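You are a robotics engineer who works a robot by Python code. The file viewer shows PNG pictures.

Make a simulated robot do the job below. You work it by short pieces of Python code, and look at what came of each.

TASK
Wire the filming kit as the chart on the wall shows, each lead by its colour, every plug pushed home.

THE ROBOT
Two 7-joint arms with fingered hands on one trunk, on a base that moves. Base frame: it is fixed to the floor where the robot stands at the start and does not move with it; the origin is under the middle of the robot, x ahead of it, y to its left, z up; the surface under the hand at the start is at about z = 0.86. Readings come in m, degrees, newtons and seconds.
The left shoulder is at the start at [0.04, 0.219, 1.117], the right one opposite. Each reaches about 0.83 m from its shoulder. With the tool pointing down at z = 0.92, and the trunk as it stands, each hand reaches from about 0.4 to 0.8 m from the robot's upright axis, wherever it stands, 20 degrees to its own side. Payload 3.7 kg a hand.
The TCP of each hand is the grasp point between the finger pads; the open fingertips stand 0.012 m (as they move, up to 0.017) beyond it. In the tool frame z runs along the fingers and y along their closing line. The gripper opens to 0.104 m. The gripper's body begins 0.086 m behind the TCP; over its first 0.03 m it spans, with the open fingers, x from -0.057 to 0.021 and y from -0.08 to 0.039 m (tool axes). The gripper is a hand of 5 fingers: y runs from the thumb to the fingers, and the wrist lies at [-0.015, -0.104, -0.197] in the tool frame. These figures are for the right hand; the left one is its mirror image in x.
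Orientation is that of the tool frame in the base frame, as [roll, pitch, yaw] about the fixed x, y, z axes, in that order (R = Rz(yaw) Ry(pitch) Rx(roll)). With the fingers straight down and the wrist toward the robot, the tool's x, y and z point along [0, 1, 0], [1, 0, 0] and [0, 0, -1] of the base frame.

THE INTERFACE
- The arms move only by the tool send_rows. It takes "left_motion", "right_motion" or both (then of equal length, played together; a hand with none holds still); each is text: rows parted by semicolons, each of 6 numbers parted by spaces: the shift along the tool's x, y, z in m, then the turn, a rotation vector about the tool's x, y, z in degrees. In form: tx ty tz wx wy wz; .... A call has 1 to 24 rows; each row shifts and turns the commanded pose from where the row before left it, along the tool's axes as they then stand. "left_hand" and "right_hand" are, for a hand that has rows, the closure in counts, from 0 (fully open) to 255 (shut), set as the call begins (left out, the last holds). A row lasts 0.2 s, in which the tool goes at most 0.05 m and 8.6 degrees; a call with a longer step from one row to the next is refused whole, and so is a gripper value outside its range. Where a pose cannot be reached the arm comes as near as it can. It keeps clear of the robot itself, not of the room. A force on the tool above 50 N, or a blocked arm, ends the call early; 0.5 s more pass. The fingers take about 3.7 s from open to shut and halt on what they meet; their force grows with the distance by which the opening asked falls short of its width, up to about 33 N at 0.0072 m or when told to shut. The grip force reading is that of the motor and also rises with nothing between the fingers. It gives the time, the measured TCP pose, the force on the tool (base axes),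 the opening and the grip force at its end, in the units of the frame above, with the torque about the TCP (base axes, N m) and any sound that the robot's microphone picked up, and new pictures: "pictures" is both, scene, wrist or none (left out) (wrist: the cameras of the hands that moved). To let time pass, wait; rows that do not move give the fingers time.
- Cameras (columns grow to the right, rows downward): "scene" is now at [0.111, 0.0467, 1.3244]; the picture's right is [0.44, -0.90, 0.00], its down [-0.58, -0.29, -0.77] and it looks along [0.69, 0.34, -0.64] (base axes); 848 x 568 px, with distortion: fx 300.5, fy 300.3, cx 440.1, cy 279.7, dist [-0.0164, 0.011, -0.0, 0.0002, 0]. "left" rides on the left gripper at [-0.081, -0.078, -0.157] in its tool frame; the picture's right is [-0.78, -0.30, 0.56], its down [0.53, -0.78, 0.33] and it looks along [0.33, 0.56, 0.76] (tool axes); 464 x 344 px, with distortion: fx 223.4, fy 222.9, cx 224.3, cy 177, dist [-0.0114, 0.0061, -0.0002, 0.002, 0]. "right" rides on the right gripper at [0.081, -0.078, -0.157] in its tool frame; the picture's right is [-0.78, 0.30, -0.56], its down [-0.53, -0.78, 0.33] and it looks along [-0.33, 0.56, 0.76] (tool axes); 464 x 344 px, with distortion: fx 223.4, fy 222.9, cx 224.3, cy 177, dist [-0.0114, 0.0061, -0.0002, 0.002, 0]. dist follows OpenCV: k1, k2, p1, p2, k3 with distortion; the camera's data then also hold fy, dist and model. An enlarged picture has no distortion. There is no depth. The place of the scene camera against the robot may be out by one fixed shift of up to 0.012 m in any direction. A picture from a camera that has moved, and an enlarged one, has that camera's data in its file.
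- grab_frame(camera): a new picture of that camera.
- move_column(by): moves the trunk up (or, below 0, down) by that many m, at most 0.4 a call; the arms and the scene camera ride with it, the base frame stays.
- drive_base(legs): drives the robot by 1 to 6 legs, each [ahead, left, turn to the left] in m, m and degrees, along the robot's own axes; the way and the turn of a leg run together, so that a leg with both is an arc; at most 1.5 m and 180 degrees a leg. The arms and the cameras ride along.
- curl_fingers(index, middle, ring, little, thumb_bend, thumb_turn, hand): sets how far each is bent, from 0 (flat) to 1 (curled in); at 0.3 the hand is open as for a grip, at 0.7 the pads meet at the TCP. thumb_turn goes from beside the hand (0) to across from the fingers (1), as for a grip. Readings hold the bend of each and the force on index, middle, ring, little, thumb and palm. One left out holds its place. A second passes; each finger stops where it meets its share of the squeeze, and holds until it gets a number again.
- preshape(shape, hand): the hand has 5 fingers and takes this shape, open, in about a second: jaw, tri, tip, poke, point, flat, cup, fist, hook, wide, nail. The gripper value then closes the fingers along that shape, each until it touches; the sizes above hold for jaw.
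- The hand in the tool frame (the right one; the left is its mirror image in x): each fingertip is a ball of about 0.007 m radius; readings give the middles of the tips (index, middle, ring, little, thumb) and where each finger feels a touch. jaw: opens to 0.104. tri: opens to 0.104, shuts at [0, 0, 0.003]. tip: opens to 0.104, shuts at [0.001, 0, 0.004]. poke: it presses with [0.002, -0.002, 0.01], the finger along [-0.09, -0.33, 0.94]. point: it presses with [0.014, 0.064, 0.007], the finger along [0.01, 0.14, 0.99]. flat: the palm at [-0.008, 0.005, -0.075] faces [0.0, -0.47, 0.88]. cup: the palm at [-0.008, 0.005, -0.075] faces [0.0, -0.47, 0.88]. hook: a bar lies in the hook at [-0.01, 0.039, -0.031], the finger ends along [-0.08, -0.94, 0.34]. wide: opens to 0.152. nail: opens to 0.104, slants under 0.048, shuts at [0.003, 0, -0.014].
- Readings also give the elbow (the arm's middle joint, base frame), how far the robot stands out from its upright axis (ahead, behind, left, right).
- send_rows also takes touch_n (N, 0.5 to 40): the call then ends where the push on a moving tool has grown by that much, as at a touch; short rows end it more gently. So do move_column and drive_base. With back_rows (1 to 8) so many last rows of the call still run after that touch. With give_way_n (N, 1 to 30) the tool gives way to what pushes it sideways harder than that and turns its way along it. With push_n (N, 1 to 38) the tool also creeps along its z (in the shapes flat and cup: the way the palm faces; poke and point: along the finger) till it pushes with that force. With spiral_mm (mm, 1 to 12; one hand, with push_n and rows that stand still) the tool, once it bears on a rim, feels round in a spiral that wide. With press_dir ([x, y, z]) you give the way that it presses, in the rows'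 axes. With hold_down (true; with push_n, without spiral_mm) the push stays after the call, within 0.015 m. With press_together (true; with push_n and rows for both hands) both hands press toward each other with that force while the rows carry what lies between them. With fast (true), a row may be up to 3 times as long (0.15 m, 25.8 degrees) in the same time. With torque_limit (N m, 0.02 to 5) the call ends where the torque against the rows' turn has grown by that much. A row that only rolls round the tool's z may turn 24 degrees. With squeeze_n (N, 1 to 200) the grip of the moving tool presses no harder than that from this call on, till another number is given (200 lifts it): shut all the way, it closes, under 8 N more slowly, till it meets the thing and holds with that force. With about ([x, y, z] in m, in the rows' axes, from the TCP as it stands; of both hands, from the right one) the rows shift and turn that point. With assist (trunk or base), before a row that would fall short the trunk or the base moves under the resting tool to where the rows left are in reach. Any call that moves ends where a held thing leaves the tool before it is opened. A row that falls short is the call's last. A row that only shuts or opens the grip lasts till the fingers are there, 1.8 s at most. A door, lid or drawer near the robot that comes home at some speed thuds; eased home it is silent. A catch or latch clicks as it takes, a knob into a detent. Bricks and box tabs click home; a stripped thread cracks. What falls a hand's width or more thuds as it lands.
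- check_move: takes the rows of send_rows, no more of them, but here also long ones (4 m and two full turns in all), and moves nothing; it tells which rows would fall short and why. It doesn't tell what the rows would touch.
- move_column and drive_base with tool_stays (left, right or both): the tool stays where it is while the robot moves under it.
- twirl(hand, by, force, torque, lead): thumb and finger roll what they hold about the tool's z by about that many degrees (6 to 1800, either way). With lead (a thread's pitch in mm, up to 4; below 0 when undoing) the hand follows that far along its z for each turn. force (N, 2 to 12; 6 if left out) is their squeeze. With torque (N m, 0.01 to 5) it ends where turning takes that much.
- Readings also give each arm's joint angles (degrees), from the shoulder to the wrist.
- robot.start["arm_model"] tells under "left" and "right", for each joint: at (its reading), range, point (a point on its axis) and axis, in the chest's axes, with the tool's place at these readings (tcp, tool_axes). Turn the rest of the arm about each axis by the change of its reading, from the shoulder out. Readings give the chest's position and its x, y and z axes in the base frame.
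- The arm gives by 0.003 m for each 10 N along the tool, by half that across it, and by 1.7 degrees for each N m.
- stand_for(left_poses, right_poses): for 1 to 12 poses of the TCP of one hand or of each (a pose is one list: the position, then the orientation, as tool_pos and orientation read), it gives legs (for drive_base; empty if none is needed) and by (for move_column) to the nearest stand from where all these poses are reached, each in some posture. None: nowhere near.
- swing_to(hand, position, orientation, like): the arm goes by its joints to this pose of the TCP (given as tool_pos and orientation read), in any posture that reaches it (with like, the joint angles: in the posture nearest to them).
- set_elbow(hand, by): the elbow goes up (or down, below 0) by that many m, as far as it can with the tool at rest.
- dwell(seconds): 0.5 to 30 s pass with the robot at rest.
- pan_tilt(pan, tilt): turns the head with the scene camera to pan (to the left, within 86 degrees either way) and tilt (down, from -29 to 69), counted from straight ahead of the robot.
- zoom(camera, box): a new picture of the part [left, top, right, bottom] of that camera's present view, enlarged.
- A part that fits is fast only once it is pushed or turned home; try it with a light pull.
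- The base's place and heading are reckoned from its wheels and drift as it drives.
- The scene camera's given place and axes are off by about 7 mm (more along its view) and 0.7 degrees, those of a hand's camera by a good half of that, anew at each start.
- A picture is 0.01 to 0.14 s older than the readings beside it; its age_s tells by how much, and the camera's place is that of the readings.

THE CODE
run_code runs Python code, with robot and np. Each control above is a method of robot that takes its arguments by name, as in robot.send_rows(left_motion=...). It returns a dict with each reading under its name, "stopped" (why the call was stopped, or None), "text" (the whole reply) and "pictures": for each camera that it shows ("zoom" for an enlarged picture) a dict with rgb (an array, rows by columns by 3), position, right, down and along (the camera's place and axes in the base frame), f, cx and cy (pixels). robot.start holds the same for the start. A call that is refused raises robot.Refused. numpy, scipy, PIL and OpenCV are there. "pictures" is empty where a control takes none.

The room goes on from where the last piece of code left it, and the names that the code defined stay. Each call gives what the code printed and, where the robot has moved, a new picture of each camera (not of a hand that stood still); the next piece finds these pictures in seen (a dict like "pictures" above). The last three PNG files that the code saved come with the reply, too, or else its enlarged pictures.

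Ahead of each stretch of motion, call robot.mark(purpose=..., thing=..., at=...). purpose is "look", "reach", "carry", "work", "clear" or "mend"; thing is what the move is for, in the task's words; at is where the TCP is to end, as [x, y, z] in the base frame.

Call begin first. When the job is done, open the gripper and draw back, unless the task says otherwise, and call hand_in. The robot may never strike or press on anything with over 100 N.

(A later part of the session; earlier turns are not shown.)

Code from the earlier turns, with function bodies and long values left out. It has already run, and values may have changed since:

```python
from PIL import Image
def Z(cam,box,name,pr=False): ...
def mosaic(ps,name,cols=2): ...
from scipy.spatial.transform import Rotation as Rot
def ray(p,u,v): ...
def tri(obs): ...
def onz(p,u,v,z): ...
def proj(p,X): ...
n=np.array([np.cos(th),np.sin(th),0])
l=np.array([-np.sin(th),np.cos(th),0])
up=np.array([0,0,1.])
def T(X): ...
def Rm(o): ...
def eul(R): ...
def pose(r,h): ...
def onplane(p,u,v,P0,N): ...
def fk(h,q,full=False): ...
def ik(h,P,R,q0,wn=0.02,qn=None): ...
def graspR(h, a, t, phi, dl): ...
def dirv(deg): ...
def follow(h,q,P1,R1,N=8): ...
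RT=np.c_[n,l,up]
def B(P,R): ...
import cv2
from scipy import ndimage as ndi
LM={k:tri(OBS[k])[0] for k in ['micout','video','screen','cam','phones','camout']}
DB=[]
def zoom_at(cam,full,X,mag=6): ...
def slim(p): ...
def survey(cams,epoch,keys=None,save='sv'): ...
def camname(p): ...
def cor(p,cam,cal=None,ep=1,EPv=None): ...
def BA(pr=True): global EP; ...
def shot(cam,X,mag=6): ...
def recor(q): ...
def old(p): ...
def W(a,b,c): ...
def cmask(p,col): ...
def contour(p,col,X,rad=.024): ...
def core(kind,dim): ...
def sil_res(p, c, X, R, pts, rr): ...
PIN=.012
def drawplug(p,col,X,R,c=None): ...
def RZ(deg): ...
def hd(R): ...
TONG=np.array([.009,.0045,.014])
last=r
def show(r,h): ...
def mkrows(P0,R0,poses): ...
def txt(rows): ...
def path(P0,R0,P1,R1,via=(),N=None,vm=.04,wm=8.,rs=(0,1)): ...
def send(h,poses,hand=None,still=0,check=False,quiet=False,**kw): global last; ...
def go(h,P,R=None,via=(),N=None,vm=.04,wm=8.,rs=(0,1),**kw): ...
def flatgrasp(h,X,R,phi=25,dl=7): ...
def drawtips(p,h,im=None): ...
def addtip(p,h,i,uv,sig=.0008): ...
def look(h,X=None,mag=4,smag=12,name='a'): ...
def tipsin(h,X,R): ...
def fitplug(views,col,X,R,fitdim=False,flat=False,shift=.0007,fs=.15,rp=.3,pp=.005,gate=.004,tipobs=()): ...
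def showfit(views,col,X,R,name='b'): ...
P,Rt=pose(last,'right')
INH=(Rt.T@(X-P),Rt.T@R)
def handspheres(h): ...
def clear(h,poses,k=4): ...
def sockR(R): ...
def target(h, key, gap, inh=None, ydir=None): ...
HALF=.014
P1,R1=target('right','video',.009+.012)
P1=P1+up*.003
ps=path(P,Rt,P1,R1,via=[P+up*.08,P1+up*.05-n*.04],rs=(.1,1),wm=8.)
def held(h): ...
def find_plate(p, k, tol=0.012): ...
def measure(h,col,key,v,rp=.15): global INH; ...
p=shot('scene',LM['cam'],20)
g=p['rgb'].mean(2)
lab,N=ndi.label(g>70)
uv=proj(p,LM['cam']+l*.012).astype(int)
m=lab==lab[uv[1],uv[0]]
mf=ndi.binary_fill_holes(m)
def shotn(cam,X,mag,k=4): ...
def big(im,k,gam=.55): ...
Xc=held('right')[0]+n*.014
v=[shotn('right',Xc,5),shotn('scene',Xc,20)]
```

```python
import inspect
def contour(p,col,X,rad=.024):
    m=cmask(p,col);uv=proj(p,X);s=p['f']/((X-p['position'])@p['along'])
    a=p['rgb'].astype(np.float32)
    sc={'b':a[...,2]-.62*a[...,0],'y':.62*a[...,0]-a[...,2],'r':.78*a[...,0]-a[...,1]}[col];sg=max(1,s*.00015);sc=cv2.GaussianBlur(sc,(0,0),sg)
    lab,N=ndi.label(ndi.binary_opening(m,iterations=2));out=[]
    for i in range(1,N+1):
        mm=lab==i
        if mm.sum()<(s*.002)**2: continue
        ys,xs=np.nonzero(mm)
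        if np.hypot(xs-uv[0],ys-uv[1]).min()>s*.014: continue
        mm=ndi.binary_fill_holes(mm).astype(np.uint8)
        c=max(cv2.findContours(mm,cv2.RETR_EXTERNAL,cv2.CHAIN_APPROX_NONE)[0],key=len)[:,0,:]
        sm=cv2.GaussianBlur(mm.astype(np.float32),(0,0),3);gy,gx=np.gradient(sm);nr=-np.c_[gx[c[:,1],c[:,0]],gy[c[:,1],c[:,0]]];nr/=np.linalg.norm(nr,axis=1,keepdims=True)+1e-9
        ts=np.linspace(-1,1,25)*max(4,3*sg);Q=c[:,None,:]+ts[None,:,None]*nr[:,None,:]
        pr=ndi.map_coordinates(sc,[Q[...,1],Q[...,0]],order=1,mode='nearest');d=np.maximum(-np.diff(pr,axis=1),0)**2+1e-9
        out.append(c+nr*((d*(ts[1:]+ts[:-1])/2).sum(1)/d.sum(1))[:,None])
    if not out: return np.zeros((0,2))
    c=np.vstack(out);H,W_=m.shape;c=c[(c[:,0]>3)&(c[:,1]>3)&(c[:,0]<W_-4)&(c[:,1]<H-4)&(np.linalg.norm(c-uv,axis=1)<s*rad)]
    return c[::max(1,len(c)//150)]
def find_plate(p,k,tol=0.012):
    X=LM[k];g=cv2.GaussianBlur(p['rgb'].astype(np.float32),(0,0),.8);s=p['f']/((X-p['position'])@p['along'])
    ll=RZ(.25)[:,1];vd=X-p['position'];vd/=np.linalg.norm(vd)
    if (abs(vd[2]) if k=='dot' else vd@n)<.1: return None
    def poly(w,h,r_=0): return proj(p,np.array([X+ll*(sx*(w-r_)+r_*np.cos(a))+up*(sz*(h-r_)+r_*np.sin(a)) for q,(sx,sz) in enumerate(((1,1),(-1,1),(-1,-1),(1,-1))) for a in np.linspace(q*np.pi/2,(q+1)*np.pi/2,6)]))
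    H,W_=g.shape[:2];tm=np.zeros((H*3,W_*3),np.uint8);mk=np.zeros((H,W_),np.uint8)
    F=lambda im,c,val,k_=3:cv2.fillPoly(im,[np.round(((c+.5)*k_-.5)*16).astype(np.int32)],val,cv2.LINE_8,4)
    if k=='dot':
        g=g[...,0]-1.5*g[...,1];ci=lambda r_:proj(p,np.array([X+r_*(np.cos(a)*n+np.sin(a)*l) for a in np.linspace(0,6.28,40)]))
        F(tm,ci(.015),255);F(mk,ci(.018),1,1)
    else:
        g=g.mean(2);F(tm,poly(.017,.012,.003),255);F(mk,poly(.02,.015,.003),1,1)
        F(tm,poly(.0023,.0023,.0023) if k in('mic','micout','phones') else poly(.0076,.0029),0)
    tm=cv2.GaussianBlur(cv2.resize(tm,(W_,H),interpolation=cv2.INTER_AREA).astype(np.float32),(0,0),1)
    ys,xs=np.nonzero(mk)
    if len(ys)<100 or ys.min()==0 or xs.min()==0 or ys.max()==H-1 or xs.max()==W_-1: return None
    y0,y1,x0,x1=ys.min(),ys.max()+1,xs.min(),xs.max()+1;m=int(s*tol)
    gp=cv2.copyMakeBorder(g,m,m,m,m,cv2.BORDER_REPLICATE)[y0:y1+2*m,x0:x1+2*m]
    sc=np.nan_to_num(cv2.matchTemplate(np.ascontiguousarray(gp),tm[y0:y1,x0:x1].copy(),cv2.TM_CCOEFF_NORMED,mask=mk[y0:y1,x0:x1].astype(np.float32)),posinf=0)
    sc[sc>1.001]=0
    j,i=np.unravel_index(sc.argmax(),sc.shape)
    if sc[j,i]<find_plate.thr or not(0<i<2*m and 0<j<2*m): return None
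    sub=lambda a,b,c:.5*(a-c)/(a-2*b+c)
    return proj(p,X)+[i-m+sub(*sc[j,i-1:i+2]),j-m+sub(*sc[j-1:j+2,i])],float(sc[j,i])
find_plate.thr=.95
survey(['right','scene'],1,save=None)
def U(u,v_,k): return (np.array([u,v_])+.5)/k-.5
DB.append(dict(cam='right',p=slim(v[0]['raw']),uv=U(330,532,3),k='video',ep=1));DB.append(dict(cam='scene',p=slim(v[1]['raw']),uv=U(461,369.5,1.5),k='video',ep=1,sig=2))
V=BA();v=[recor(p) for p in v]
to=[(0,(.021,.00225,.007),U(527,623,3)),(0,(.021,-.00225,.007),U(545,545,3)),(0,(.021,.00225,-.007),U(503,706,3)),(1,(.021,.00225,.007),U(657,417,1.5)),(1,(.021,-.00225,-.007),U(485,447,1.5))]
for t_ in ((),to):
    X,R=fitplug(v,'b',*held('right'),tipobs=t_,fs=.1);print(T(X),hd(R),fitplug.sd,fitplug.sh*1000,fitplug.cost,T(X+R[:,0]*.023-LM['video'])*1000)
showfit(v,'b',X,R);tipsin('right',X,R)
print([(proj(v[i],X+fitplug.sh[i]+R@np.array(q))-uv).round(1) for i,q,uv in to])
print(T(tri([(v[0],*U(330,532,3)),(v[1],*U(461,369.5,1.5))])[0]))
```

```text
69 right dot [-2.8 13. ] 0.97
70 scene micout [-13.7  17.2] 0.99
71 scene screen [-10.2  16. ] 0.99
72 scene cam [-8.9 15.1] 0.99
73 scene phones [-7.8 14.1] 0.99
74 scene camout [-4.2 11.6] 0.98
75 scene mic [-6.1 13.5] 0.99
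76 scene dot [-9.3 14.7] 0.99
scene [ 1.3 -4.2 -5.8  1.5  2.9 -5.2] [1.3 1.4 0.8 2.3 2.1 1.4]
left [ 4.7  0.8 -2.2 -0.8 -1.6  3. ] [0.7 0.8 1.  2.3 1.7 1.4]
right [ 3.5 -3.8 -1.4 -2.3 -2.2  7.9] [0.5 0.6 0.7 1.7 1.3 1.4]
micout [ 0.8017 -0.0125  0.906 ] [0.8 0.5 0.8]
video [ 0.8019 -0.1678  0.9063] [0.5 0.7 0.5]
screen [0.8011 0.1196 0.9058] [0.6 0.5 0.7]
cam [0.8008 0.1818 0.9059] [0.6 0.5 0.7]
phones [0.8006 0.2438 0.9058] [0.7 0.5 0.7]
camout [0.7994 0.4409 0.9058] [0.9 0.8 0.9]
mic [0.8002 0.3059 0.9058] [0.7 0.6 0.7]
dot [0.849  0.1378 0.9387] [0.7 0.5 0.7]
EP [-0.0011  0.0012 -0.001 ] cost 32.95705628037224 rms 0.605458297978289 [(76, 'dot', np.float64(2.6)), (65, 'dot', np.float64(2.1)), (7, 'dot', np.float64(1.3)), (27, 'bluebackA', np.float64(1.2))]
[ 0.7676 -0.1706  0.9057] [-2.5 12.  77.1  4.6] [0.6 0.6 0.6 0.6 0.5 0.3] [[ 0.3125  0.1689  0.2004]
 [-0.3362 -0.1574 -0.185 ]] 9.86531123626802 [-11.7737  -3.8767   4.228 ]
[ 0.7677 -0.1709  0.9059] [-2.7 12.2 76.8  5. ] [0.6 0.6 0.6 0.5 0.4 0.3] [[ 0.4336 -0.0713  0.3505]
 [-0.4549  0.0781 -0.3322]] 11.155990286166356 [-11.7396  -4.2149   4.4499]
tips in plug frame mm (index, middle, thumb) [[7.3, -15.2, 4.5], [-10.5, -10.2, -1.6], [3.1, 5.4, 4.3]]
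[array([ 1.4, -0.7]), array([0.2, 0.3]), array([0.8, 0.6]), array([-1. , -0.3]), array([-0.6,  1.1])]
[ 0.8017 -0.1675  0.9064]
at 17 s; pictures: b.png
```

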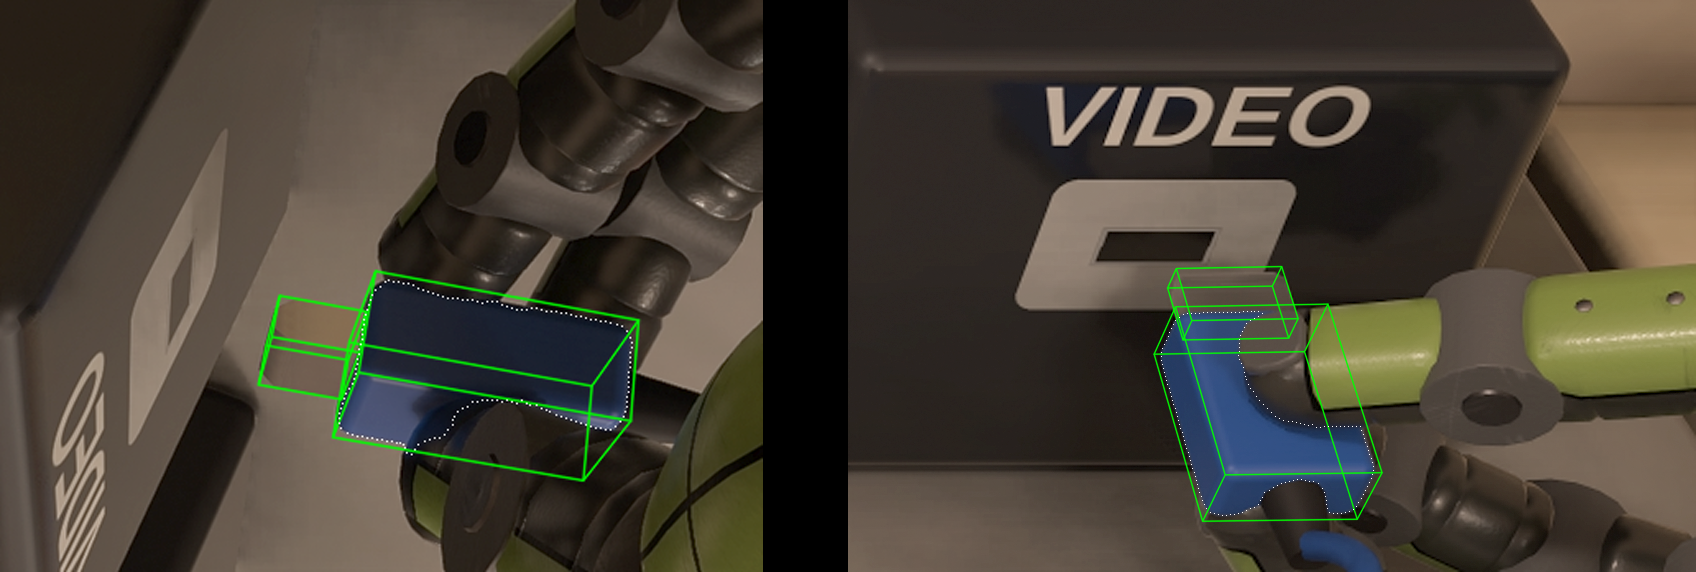

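```python
P,Rt=pose(last,'right');INH=(Rt.T@(X-P),Rt.T@R)
P1,R1=target('right','video',.009+.004);clear('right',[(P1,R1),target('right','video',0)])
robot.mark(purpose='carry',thing='blue plug to monitor VIDEO',at=list(P1))
go('right',P1,R1,N=3)
def look2(h,key):
    Xc=(held(h)[0]+LM[key])/2
    return [shotn(h,Xc,4.5,2),shotn('scene',Xc,16,2)]
def measure(h,col,key,v=None,rp=.15,tipobs=()):
    global INH,vv
    v=vv=v or look2(h,key)
    X,R=fitplug(v,col,*held(h),rp=rp,tipobs=tipobs);X,R=fitplug(v,col,X,R,rp=rp,fs=.1,gate=.0015,tipobs=tipobs);showfit(v,col,X,R)
    print('plug',T(X),hd(R),'sd',fitplug.sd,'sh',(fitplug.sh*1000).round(1).tolist(),'cost',round(fitplug.cost,1))
    P,Rt=pose(last,h);INH=(Rt.T@(X-P),Rt.T@R)
    find_plate.thr=.6;bs=[find_plate(p,key,.004) for p in v];find_plate.thr=.95
    print('plate mm',[None if b is None else (((b[0]-proj(p,LM[key]))/p['f']*np.linalg.norm(LM[key]-p['position'])*1000).round(1).tolist(),round(b[1],2)) for p,b in zip(v,bs)])
    A=np.eye(3)*.03;bb=A@LM[key]
    for p,b in zip(v,bs):
        o,d=ray(p,*(b[0] if b is not None and b[1]>.75 else proj(p,LM[key])));M=np.eye(3)-np.outer(d,d);A=A+M;bb=bb+M@o
    S=np.linalg.solve(A,bb);tip=X+R[:,0]*(HALF+(PIN if col=='r' else TONG[0]))
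    print('socket seen - map mm',(T(S-LM[key])*1000).round(1),' tip - socket mm',(T(tip-S)*1000).round(1))
    ims=[]
    for p in v:
        k=572/p['rgb'].shape[0];im=big(p['rgb'],k)
        for w_,h_ in((.017,.012),(.002,.002) if col=='r' else(.0074,.0027)):
            c=(proj(p,np.array([S+l*a*w_+up*b*h_ for a,b in((1,1),(1,-1),(-1,-1),(-1,1))]))+.5)*k-.5
            cv2.polylines(im,[np.round(c*16).astype(np.int32)],True,(255,0,255),1,cv2.LINE_AA,4)
        ims.append({'rgb':im})
    mosaic(ims,'a')
    return S-LM[key]
dS=measure('right','b','video')
```

```text
clearance [(('thumb', 'monb'), (0.0046, 1)), (('index', 'monb'), (0.0055, 1)), (('index', 'table'), (0.0124, 0)), (('middle', 'table'), (0.0125, 1))]
t 17.6 stopped None | T [ 0.7719 -0.1723  0.9039] [-95.8, 10.4, -3.7] F [-0.   0.3  0.4] M [0.0, -0.01, -0.04]
   gap 0.0026 grip 22.5 bend [0.68, 0.7, 1.0, 1.0, 0.67, 1.0] ff [10.4, 11.4, 0.0, 0.0, 21.8, 0.0] q [69.6, 52.4, -68.5, 52.8, -54.8, 79.7, -71.3]
   tips [[0.0077, 0.0084, 0.0034], [-0.0074, 0.007, 0.0028], [-0.0247, -0.0044, -0.0663], [-0.0364, -0.0051, -0.0706], [0.0023, -0.0124, 0.003]]
    {'right_touch': [[0.0073, 0.0043, 0.004], [-0.0077, 0.0045, 0.0038], None, None, [0.0007, -0.0067, 0.0028]], "right joints allow a turn about the tool's z of": [20.0, -100.0]}
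   err mm [-0.1  0.2  0.7] deg [-0.3   0.14  0.17]
plug [ 0.7747 -0.167   0.9055] [  1.7 -11.1  78.8  -1.9] sd [0.7 0.6 0.6 0.6 0.5 0.4] sh [[0.1, 0.2, -0.0], [-0.1, -0.2, 0.0]] cost 11.5
plate mm [None, ([-0.3, 0.5], 0.77)]
socket seen - map mm [-0.1  0.3 -0.2]  tip - socket mm [-4.5  1.1 -5. ]
at 18 s; pictures: scene, right, b.png, a.png
```

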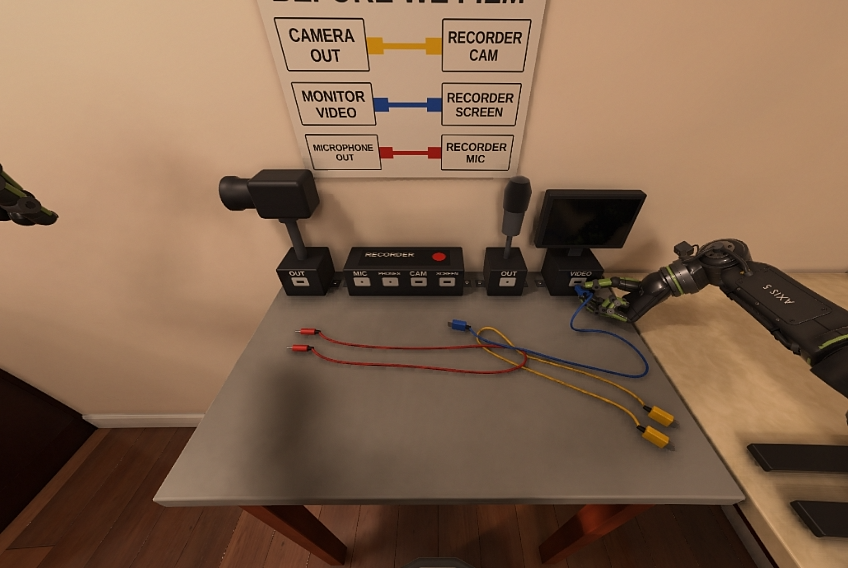

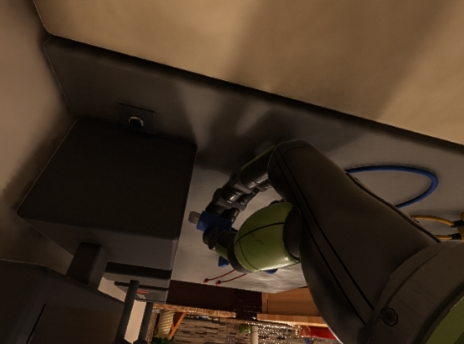

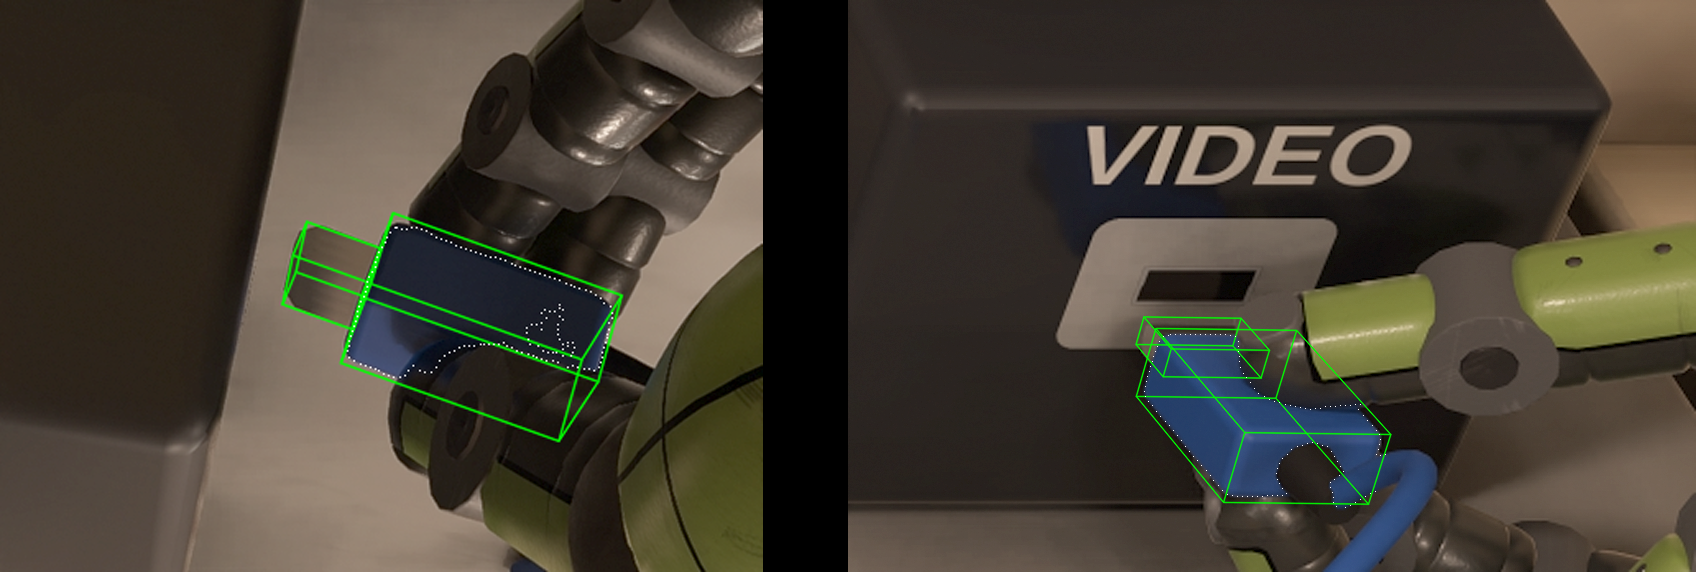

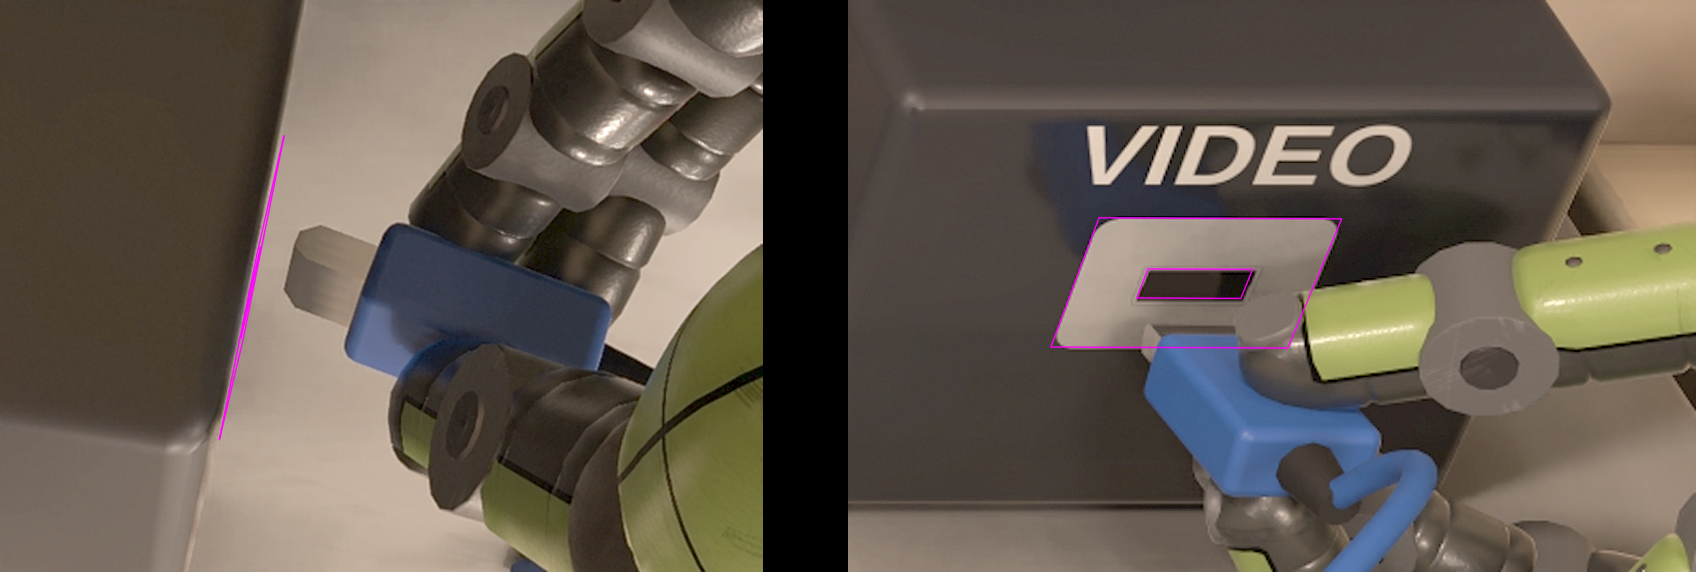

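```python
for i in range(3):
    last=robot.dwell(seconds=.5);show(last,'right');dS=measure('right','b','video')
```

```text
t 18.1 stopped None | T [ 0.7715 -0.1719  0.9044] [-95.7, 10.5, -3.6] F [-0.   0.5  0.4] M [-0.02, 0.01, 0.02]
   gap 0.0024 grip 22.3 bend [0.68, 0.7, 1.0, 1.0, 0.67, 1.0] ff [11.7, 9.2, 0.0, 0.1, 21.0, 0.1] q [69.7, 52.3, -68.5, 52.7, -54.8, 79.8, -71.2]
   tips [[0.0072, 0.0093, 0.0042], [-0.0087, 0.0084, 0.0041], [-0.0247, -0.0044, -0.0663], [-0.0364, -0.0051, -0.0706], [0.0023, -0.0124, 0.003]]
    {'left_mean force': [0.39, 0.14, 0.08], 'right_mean force': [-0.12, 0.33, -0.44], 'right_touch': [[0.0079, 0.0036, 0.0045], [-0.0101, 0.0034, 0.0024], None, None, [0.0009, -0.0068, 0.0027]]}
plug [ 0.7747 -0.1666  0.9062] [  1.6 -13.3  76.3  -3. ] sd [0.7 0.6 0.6 0.6 0.5 0.5] sh [[0.1, 0.1, 0.0], [-0.1, -0.1, -0.0]] cost 11.1
plate mm [None, ([-0.4, 0.5], 0.76)]
socket seen - map mm [-0.1  0.3 -0.2]  tip - socket mm [-4.8  1.4 -5.2]
t 18.6 stopped None | T [ 0.7715 -0.1718  0.9043] [-95.7, 10.5, -3.6] F [1.1 0.3 0. ] M [0.01, -0.02, 0.01]
   gap 0.0024 grip 21.9 bend [0.68, 0.7, 1.0, 1.0, 0.67, 1.0] ff [11.8, 9.5, 0.1, 0.0, 21.0, 0.1] q [69.7, 52.3, -68.5, 52.7, -54.8, 79.8, -71.2]
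   tips [[0.0072, 0.0093, 0.0042], [-0.0087, 0.0084, 0.0041], [-0.0247, -0.0044, -0.0663], [-0.0364, -0.0051, -0.0706], [0.0023, -0.0124, 0.003]]
    {'left_mean force': [0.11, -0.63, 0.06], 'right_mean force': [0.07, -0.05, -0.74], 'right_touch': [[0.0071, 0.0038, 0.0043], [-0.0093, 0.003, 0.0026], None, None, [0.0009, -0.0075, 0.0029]]}
plug [ 0.7746 -0.1665  0.9062] [  1.6 -13.3  76.4  -3.1] sd [0.7 0.6 0.6 0.6 0.5 0.5] sh [[0.1, 0.1, -0.0], [-0.1, -0.1, 0.0]] cost 11.0
plate mm [None, ([-0.5, 0.4], 0.76)]
socket seen - map mm [-0.1  0.4 -0.3]  tip - socket mm [-4.9  1.5 -5.2]
t 19.1 stopped None | T [ 0.7715 -0.1719  0.9043] [-95.7, 10.5, -3.6] F [ 0.1  0.1 -0.6] M [-0.03, 0.0, -0.02]
   gap 0.0024 grip 22.1 bend [0.68, 0.7, 1.0, 1.0, 0.67, 1.0] ff [11.7, 9.8, 0.0, 0.1, 21.1, 0.1] q [69.7, 52.3, -68.5, 52.7, -54.8, 79.8, -71.2]
   tips [[0.0072, 0.0093, 0.0042], [-0.0087, 0.0084, 0.0041], [-0.0247, -0.0044, -0.0663], [-0.0364, -0.0051, -0.0706], [0.0011, -0.0124, 0.0031]]
    {'left_mean force': [-0.27, -0.31, -0.4], 'right_mean force': [-0.08, -0.26, -0.02], 'right_touch': [[0.0085, 0.0038, 0.0043], [-0.0087, 0.0042, 0.0031], None, None, [0.001, -0.0074, 0.0028]]}
plug [ 0.7744 -0.1665  0.9062] [  1.3 -12.6  77.   -3. ] sd [0.7 0.6 0.6 0.5 0.4 0.4] sh [[0.2, 0.1, -0.0], [-0.2, -0.1, 0.0]] cost 12.3
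plate mm [None, ([-0.5, 0.4], 0.77)]
socket seen - map mm [-0.1  0.4 -0.3]  tip - socket mm [-5.   1.3 -4.9]
at 19 s; pictures: scene, b.png, a.png
```

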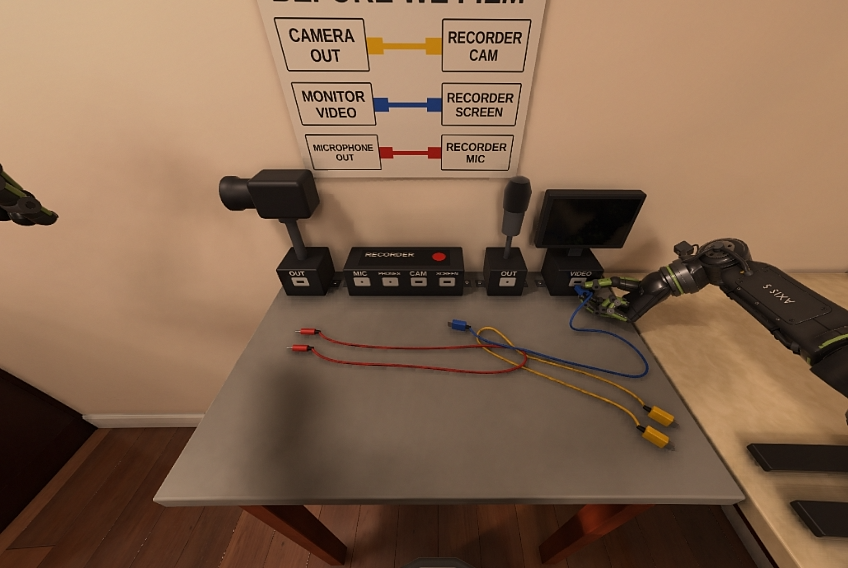

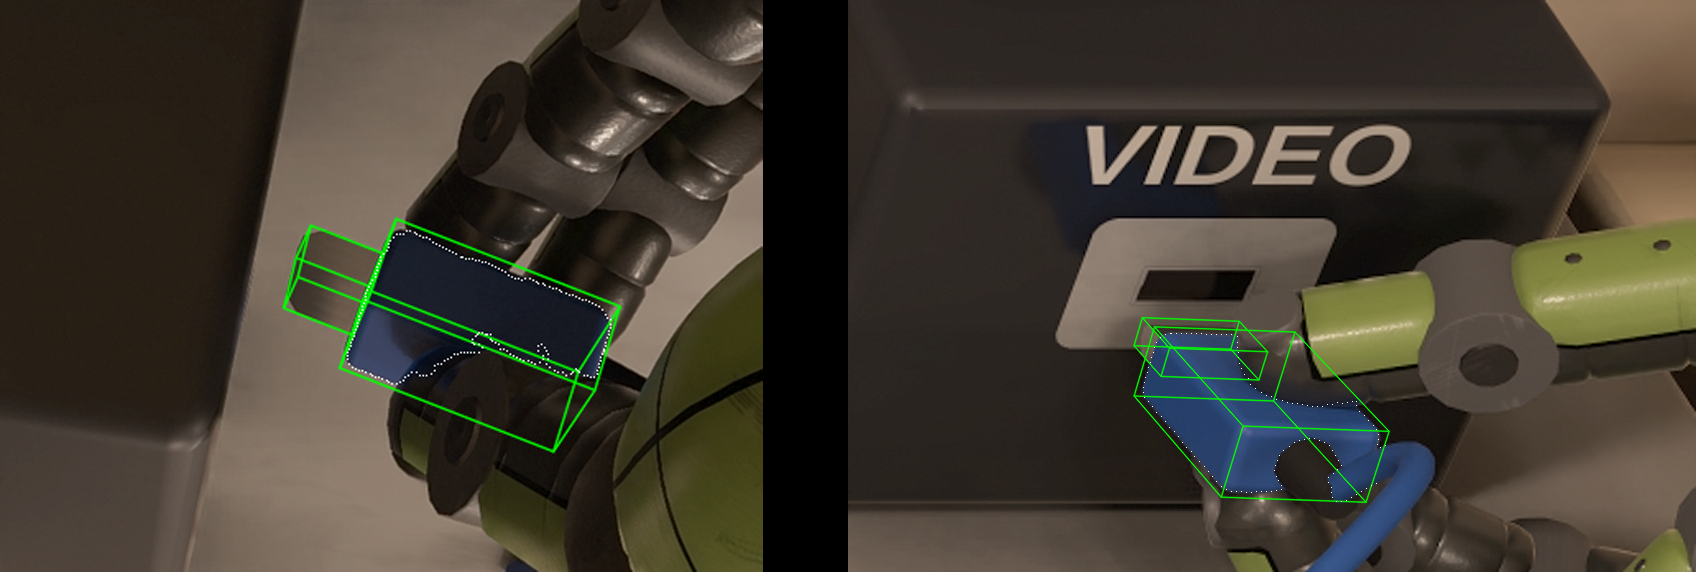

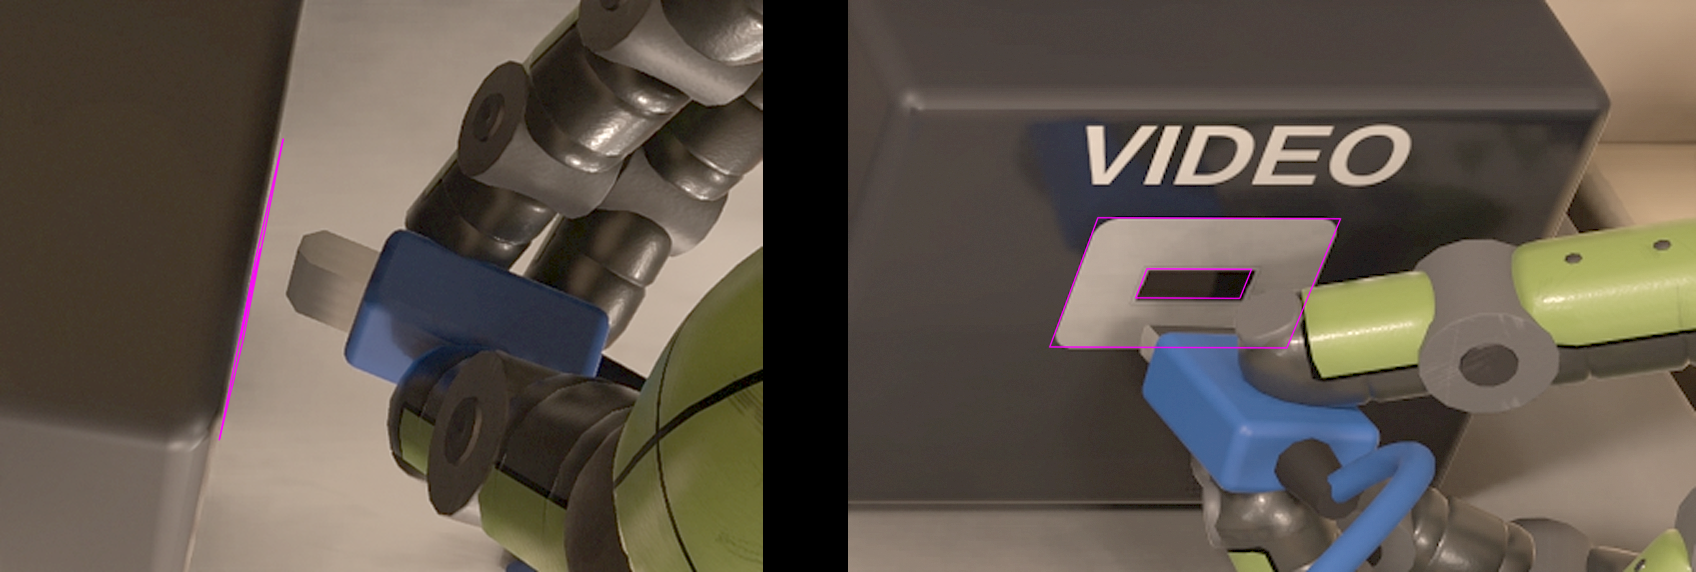

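```python
P1,R1=target('right','video',.009+.003);P1=P1+dS
robot.mark(purpose='carry',thing='blue plug to monitor VIDEO',at=list(P1))
go('right',P1,R1,N=3,still=1);dS=measure('right','b','video')
```

```text
t 20.1 stopped None | T [ 0.7734 -0.1741  0.9044] [-93.7, -2.2, -4.1] F [-0.4 -0.3  2.4] M [-0.06, 0.1, -0.01]
   gap 0.0026 grip 22.0 bend [0.68, 0.69, 1.0, 1.0, 0.67, 1.0] ff [11.2, 12.9, 0.0, 0.1, 21.6, 0.0] q [64.6, 57.7, -65.7, 63.3, -55.8, 67.0, -77.3]
   tips [[0.0074, 0.0079, 0.0037], [-0.0087, 0.0084, 0.0041], [-0.0247, -0.0044, -0.0663], [-0.0364, -0.0051, -0.0706], [0.0011, -0.0124, 0.0031]]
    {'right_touch': [[0.0084, 0.0044, 0.004], [-0.0089, 0.0038, 0.0035], None, None, [0.001, -0.0073, 0.0024]], "right joints allow a turn about the tool's z of": [30.0, -80.0]}
   err mm [ 0.1 -1.2  0.6] deg [-0.07  0.16  0.06]
plug [ 0.7756 -0.1685  0.9061] [ 0.2  0.4 89.5 -0.3] sd [0.6 0.6 0.6 0.6 0.5 0.4] sh [[-0.0, -0.5, -0.0], [0.0, 0.5, 0.0]] cost 11.7
plate mm [None, ([-0.3, 0.3], 0.8)]
socket seen - map mm [-0.   0.3 -0.2]  tip - socket mm [-3.3 -1.   0.2]
at 20 s; pictures: scene, right, b.png, a.png
```

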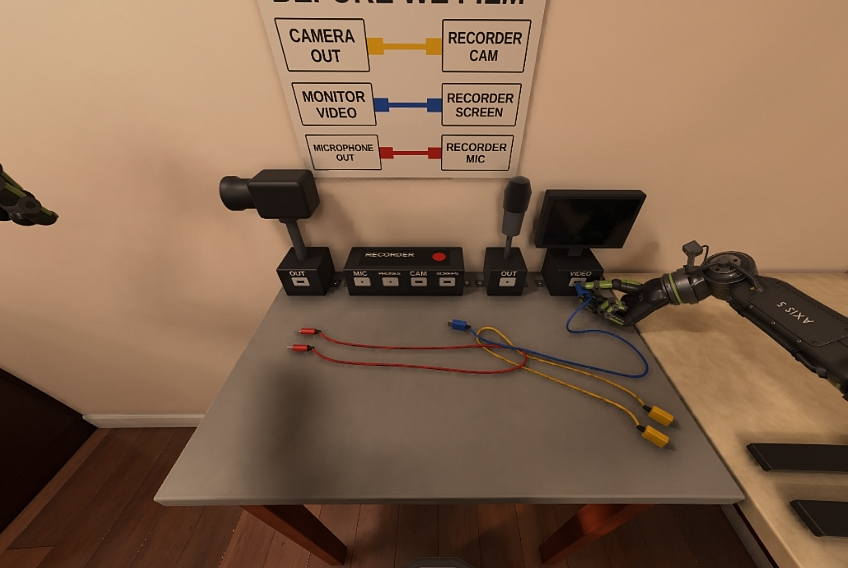

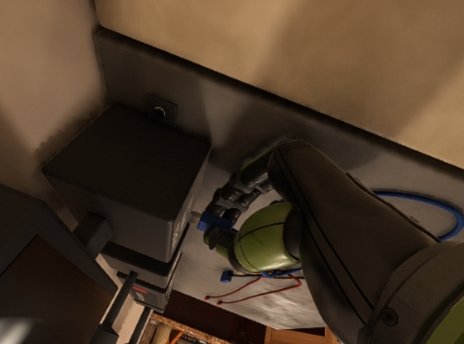

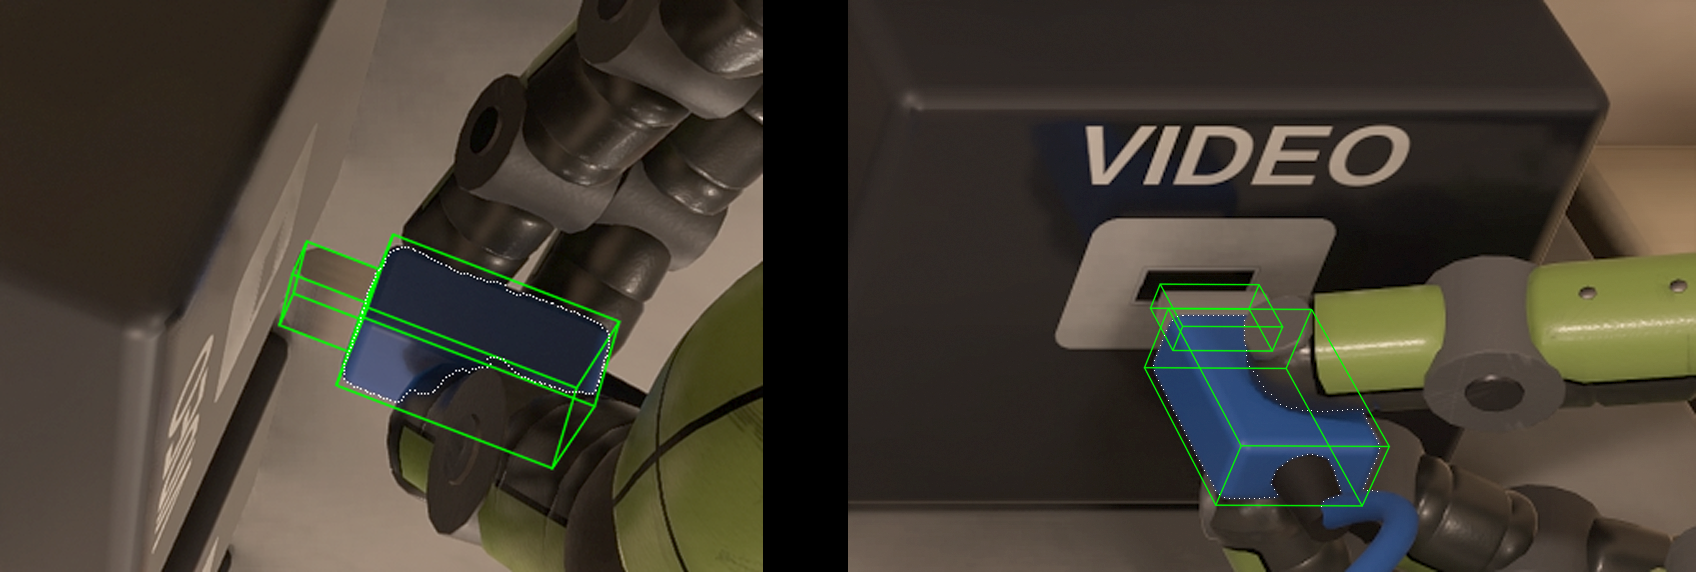

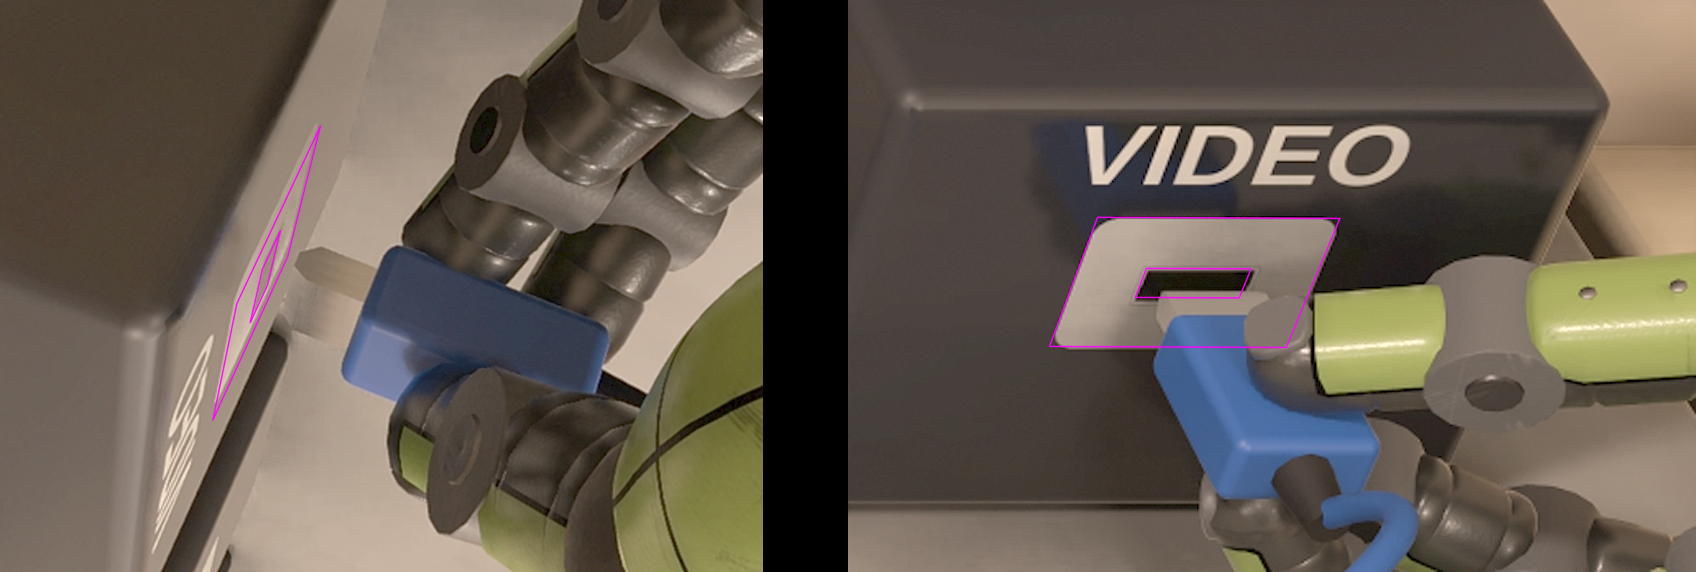

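```python
AX=RZ(.25)[:,0]
def insert(h,key,dS,start,over=.002,touch=12,step=.002,tilt=None,**kw):
    P1,R1=target(h,key,0,**kw);P1=P1+dS
    if tilt is not None:
        Q=Rot.from_rotvec(RT@np.radians(tilt)).as_matrix();c=LM[key]+AX*.007;P1=c+Q@(P1-c);R1=Q@R1
    gs=np.arange(start,-over-1e-6,-step)
    return send(h,[(P1-AX*g,R1) for g in gs],touch_n=touch)
robot.mark(purpose='work',thing='blue plug into monitor VIDEO',at=list(target('right','video',0)[0]))
insert('right','video',dS,.011,over=.001,tilt=[-1,1,0]);dS2=measure('right','b','video')
```

```text
t 22.0 stopped None | T [ 0.7817 -0.1739  0.9031] [-95.4, -1.3, -3.8] F [-10.   -1.3   0. ] M [-0.06, 0.07, 0.02]
   gap 0.0026 grip 21.6 bend [0.68, 0.69, 1.0, 1.0, 0.67, 1.0] ff [11.3, 14.7, 0.0, 0.0, 22.4, 0.0] q [66.9, 54.7, -66.6, 58.8, -57.7, 69.7, -76.8]
   tips [[0.0074, 0.0079, 0.0037], [-0.0092, 0.0087, 0.0035], [-0.0247, -0.0044, -0.0663], [-0.0364, -0.0051, -0.0706], [-0.0016, -0.011, 0.0035]]
    {'right_touch': [[0.0085, 0.0043, 0.0039], [-0.0086, 0.0038, 0.003], None, None, [-0.0014, -0.0068, 0.0029]], "right joints allow a turn about the tool's z of": [30.0, -90.0]}
   err mm [-5.  -0.8 -1.8] deg [0.05 0.04 0.25]
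plug [ 0.7828 -0.1671  0.9054] [ 0.5  1.8 87.8  1.3] sd [0.6 0.6 0.6 0.6 0.6 0.4] sh [[0.1, 0.2, -0.1], [-0.1, -0.2, 0.1]] cost 10.5
plate mm [None, None]
socket seen - map mm [ 0. -0.  0.]  tip - socket mm [ 3.9  0.8 -0.2]
at 22 s; pictures: scene, right, b.png, a.png
```

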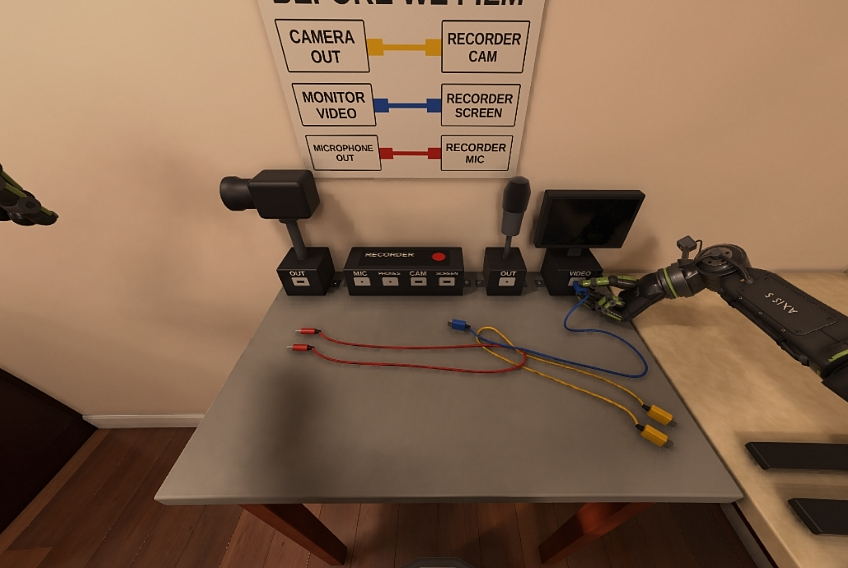

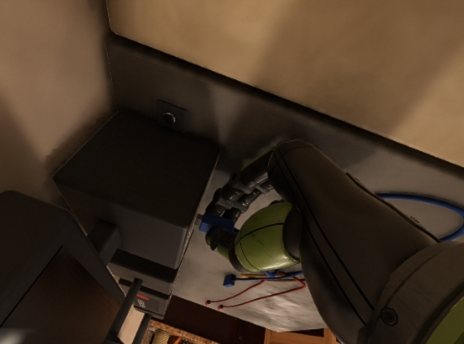

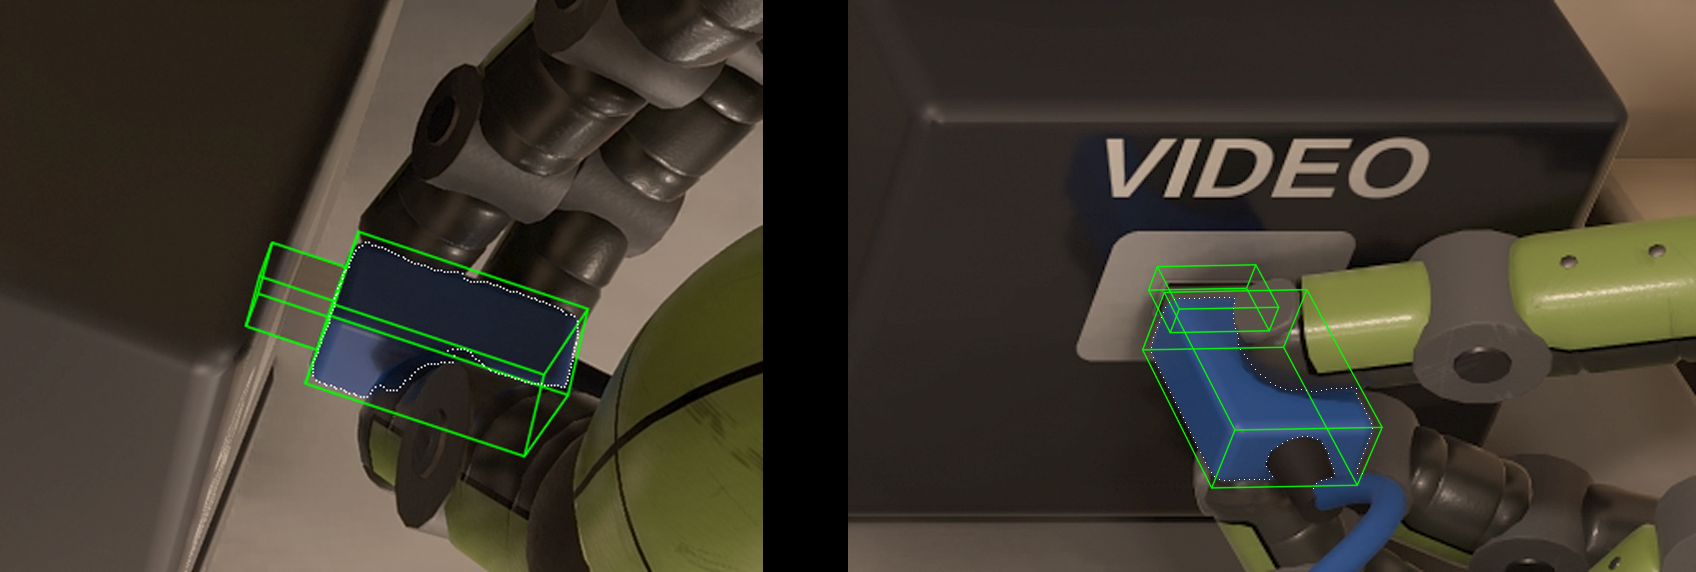

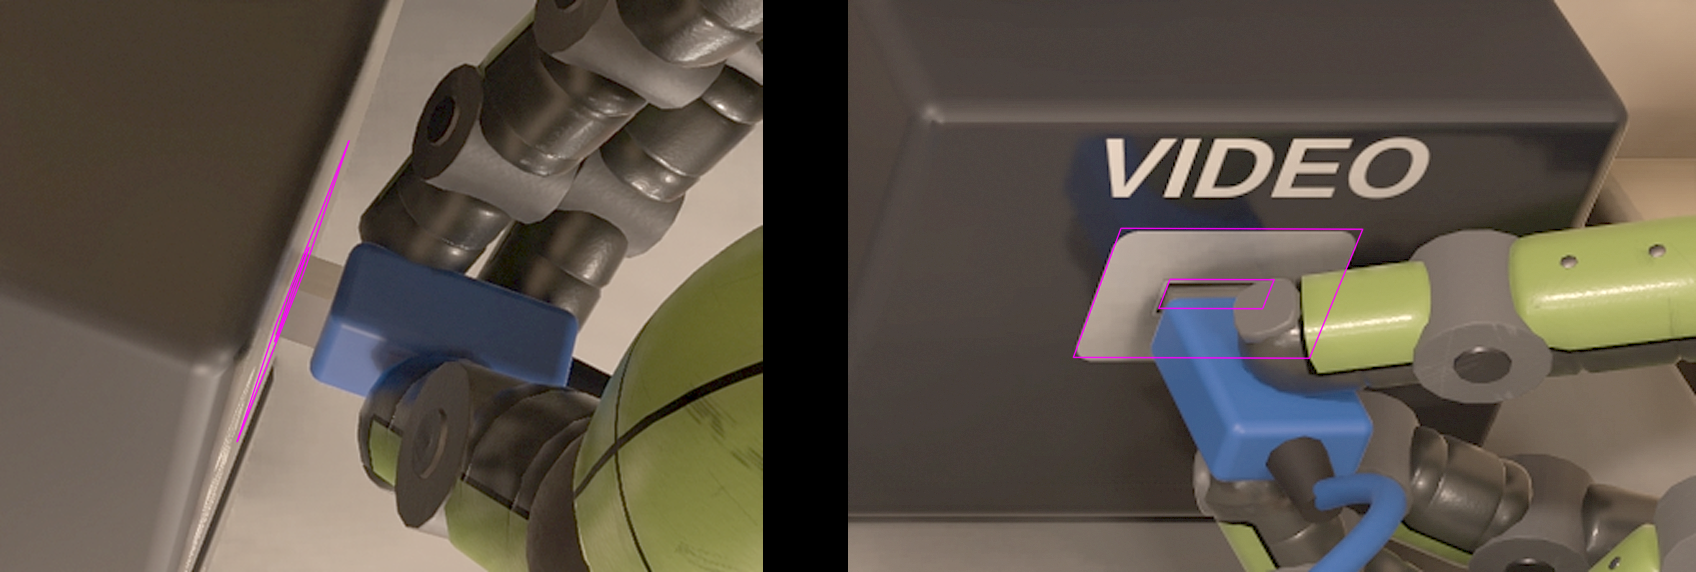

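```python
def rel(h,d,N,**kw):
    P,R=pose(last,h);return send(h,[(P+np.array(d)*(i+1)/N,R) for i in range(N)],**kw)
rel('right',AX*.009,5,touch_n=13);dS2=measure('right','b','video')
```

```text
t 23.4 stopped None | T [ 0.7876 -0.1738  0.9036] [-95.5, -1.0, -3.8] F [-16.5  -2.8   0.6] M [-0.11, 0.11, -0.01]
   gap 0.0026 grip 22.1 bend [0.68, 0.68, 1.0, 1.0, 0.67, 1.0] ff [15.9, 14.4, 0.0, 0.1, 22.6, 0.0] q [67.7, 53.1, -66.7, 56.0, -58.0, 70.9, -77.4]
   tips [[0.0071, 0.0081, 0.0033], [-0.0092, 0.0087, 0.0035], [-0.0247, -0.0044, -0.0663], [-0.0364, -0.0051, -0.0706], [-0.0016, -0.0111, 0.0034]]
    {'right_touch': [[0.0077, 0.0057, 0.0058], [-0.0092, 0.0048, 0.0041], None, None, [-0.0027, -0.007, 0.0034]], "right joints allow a turn about the tool's z of": [20.0, -90.0], 'heard': 'snap'}
   err mm [-3.1  0.   0.5] deg [ 0.02  0.32 -0.  ]
plug [ 0.7873 -0.1672  0.9058] [ 0.7  2.5 87.2  1.1] sd [0.6 0.6 0.6 0.6 0.5 0.4] sh [[0.3, 0.1, 0.2], [-0.3, -0.1, -0.2]] cost 11.1
plate mm [None, None]
socket seen - map mm [ 0.  0. -0.]  tip - socket mm [8.4 0.8 0.6]
at 23 s; pictures: scene, right, b.png, a.png
```

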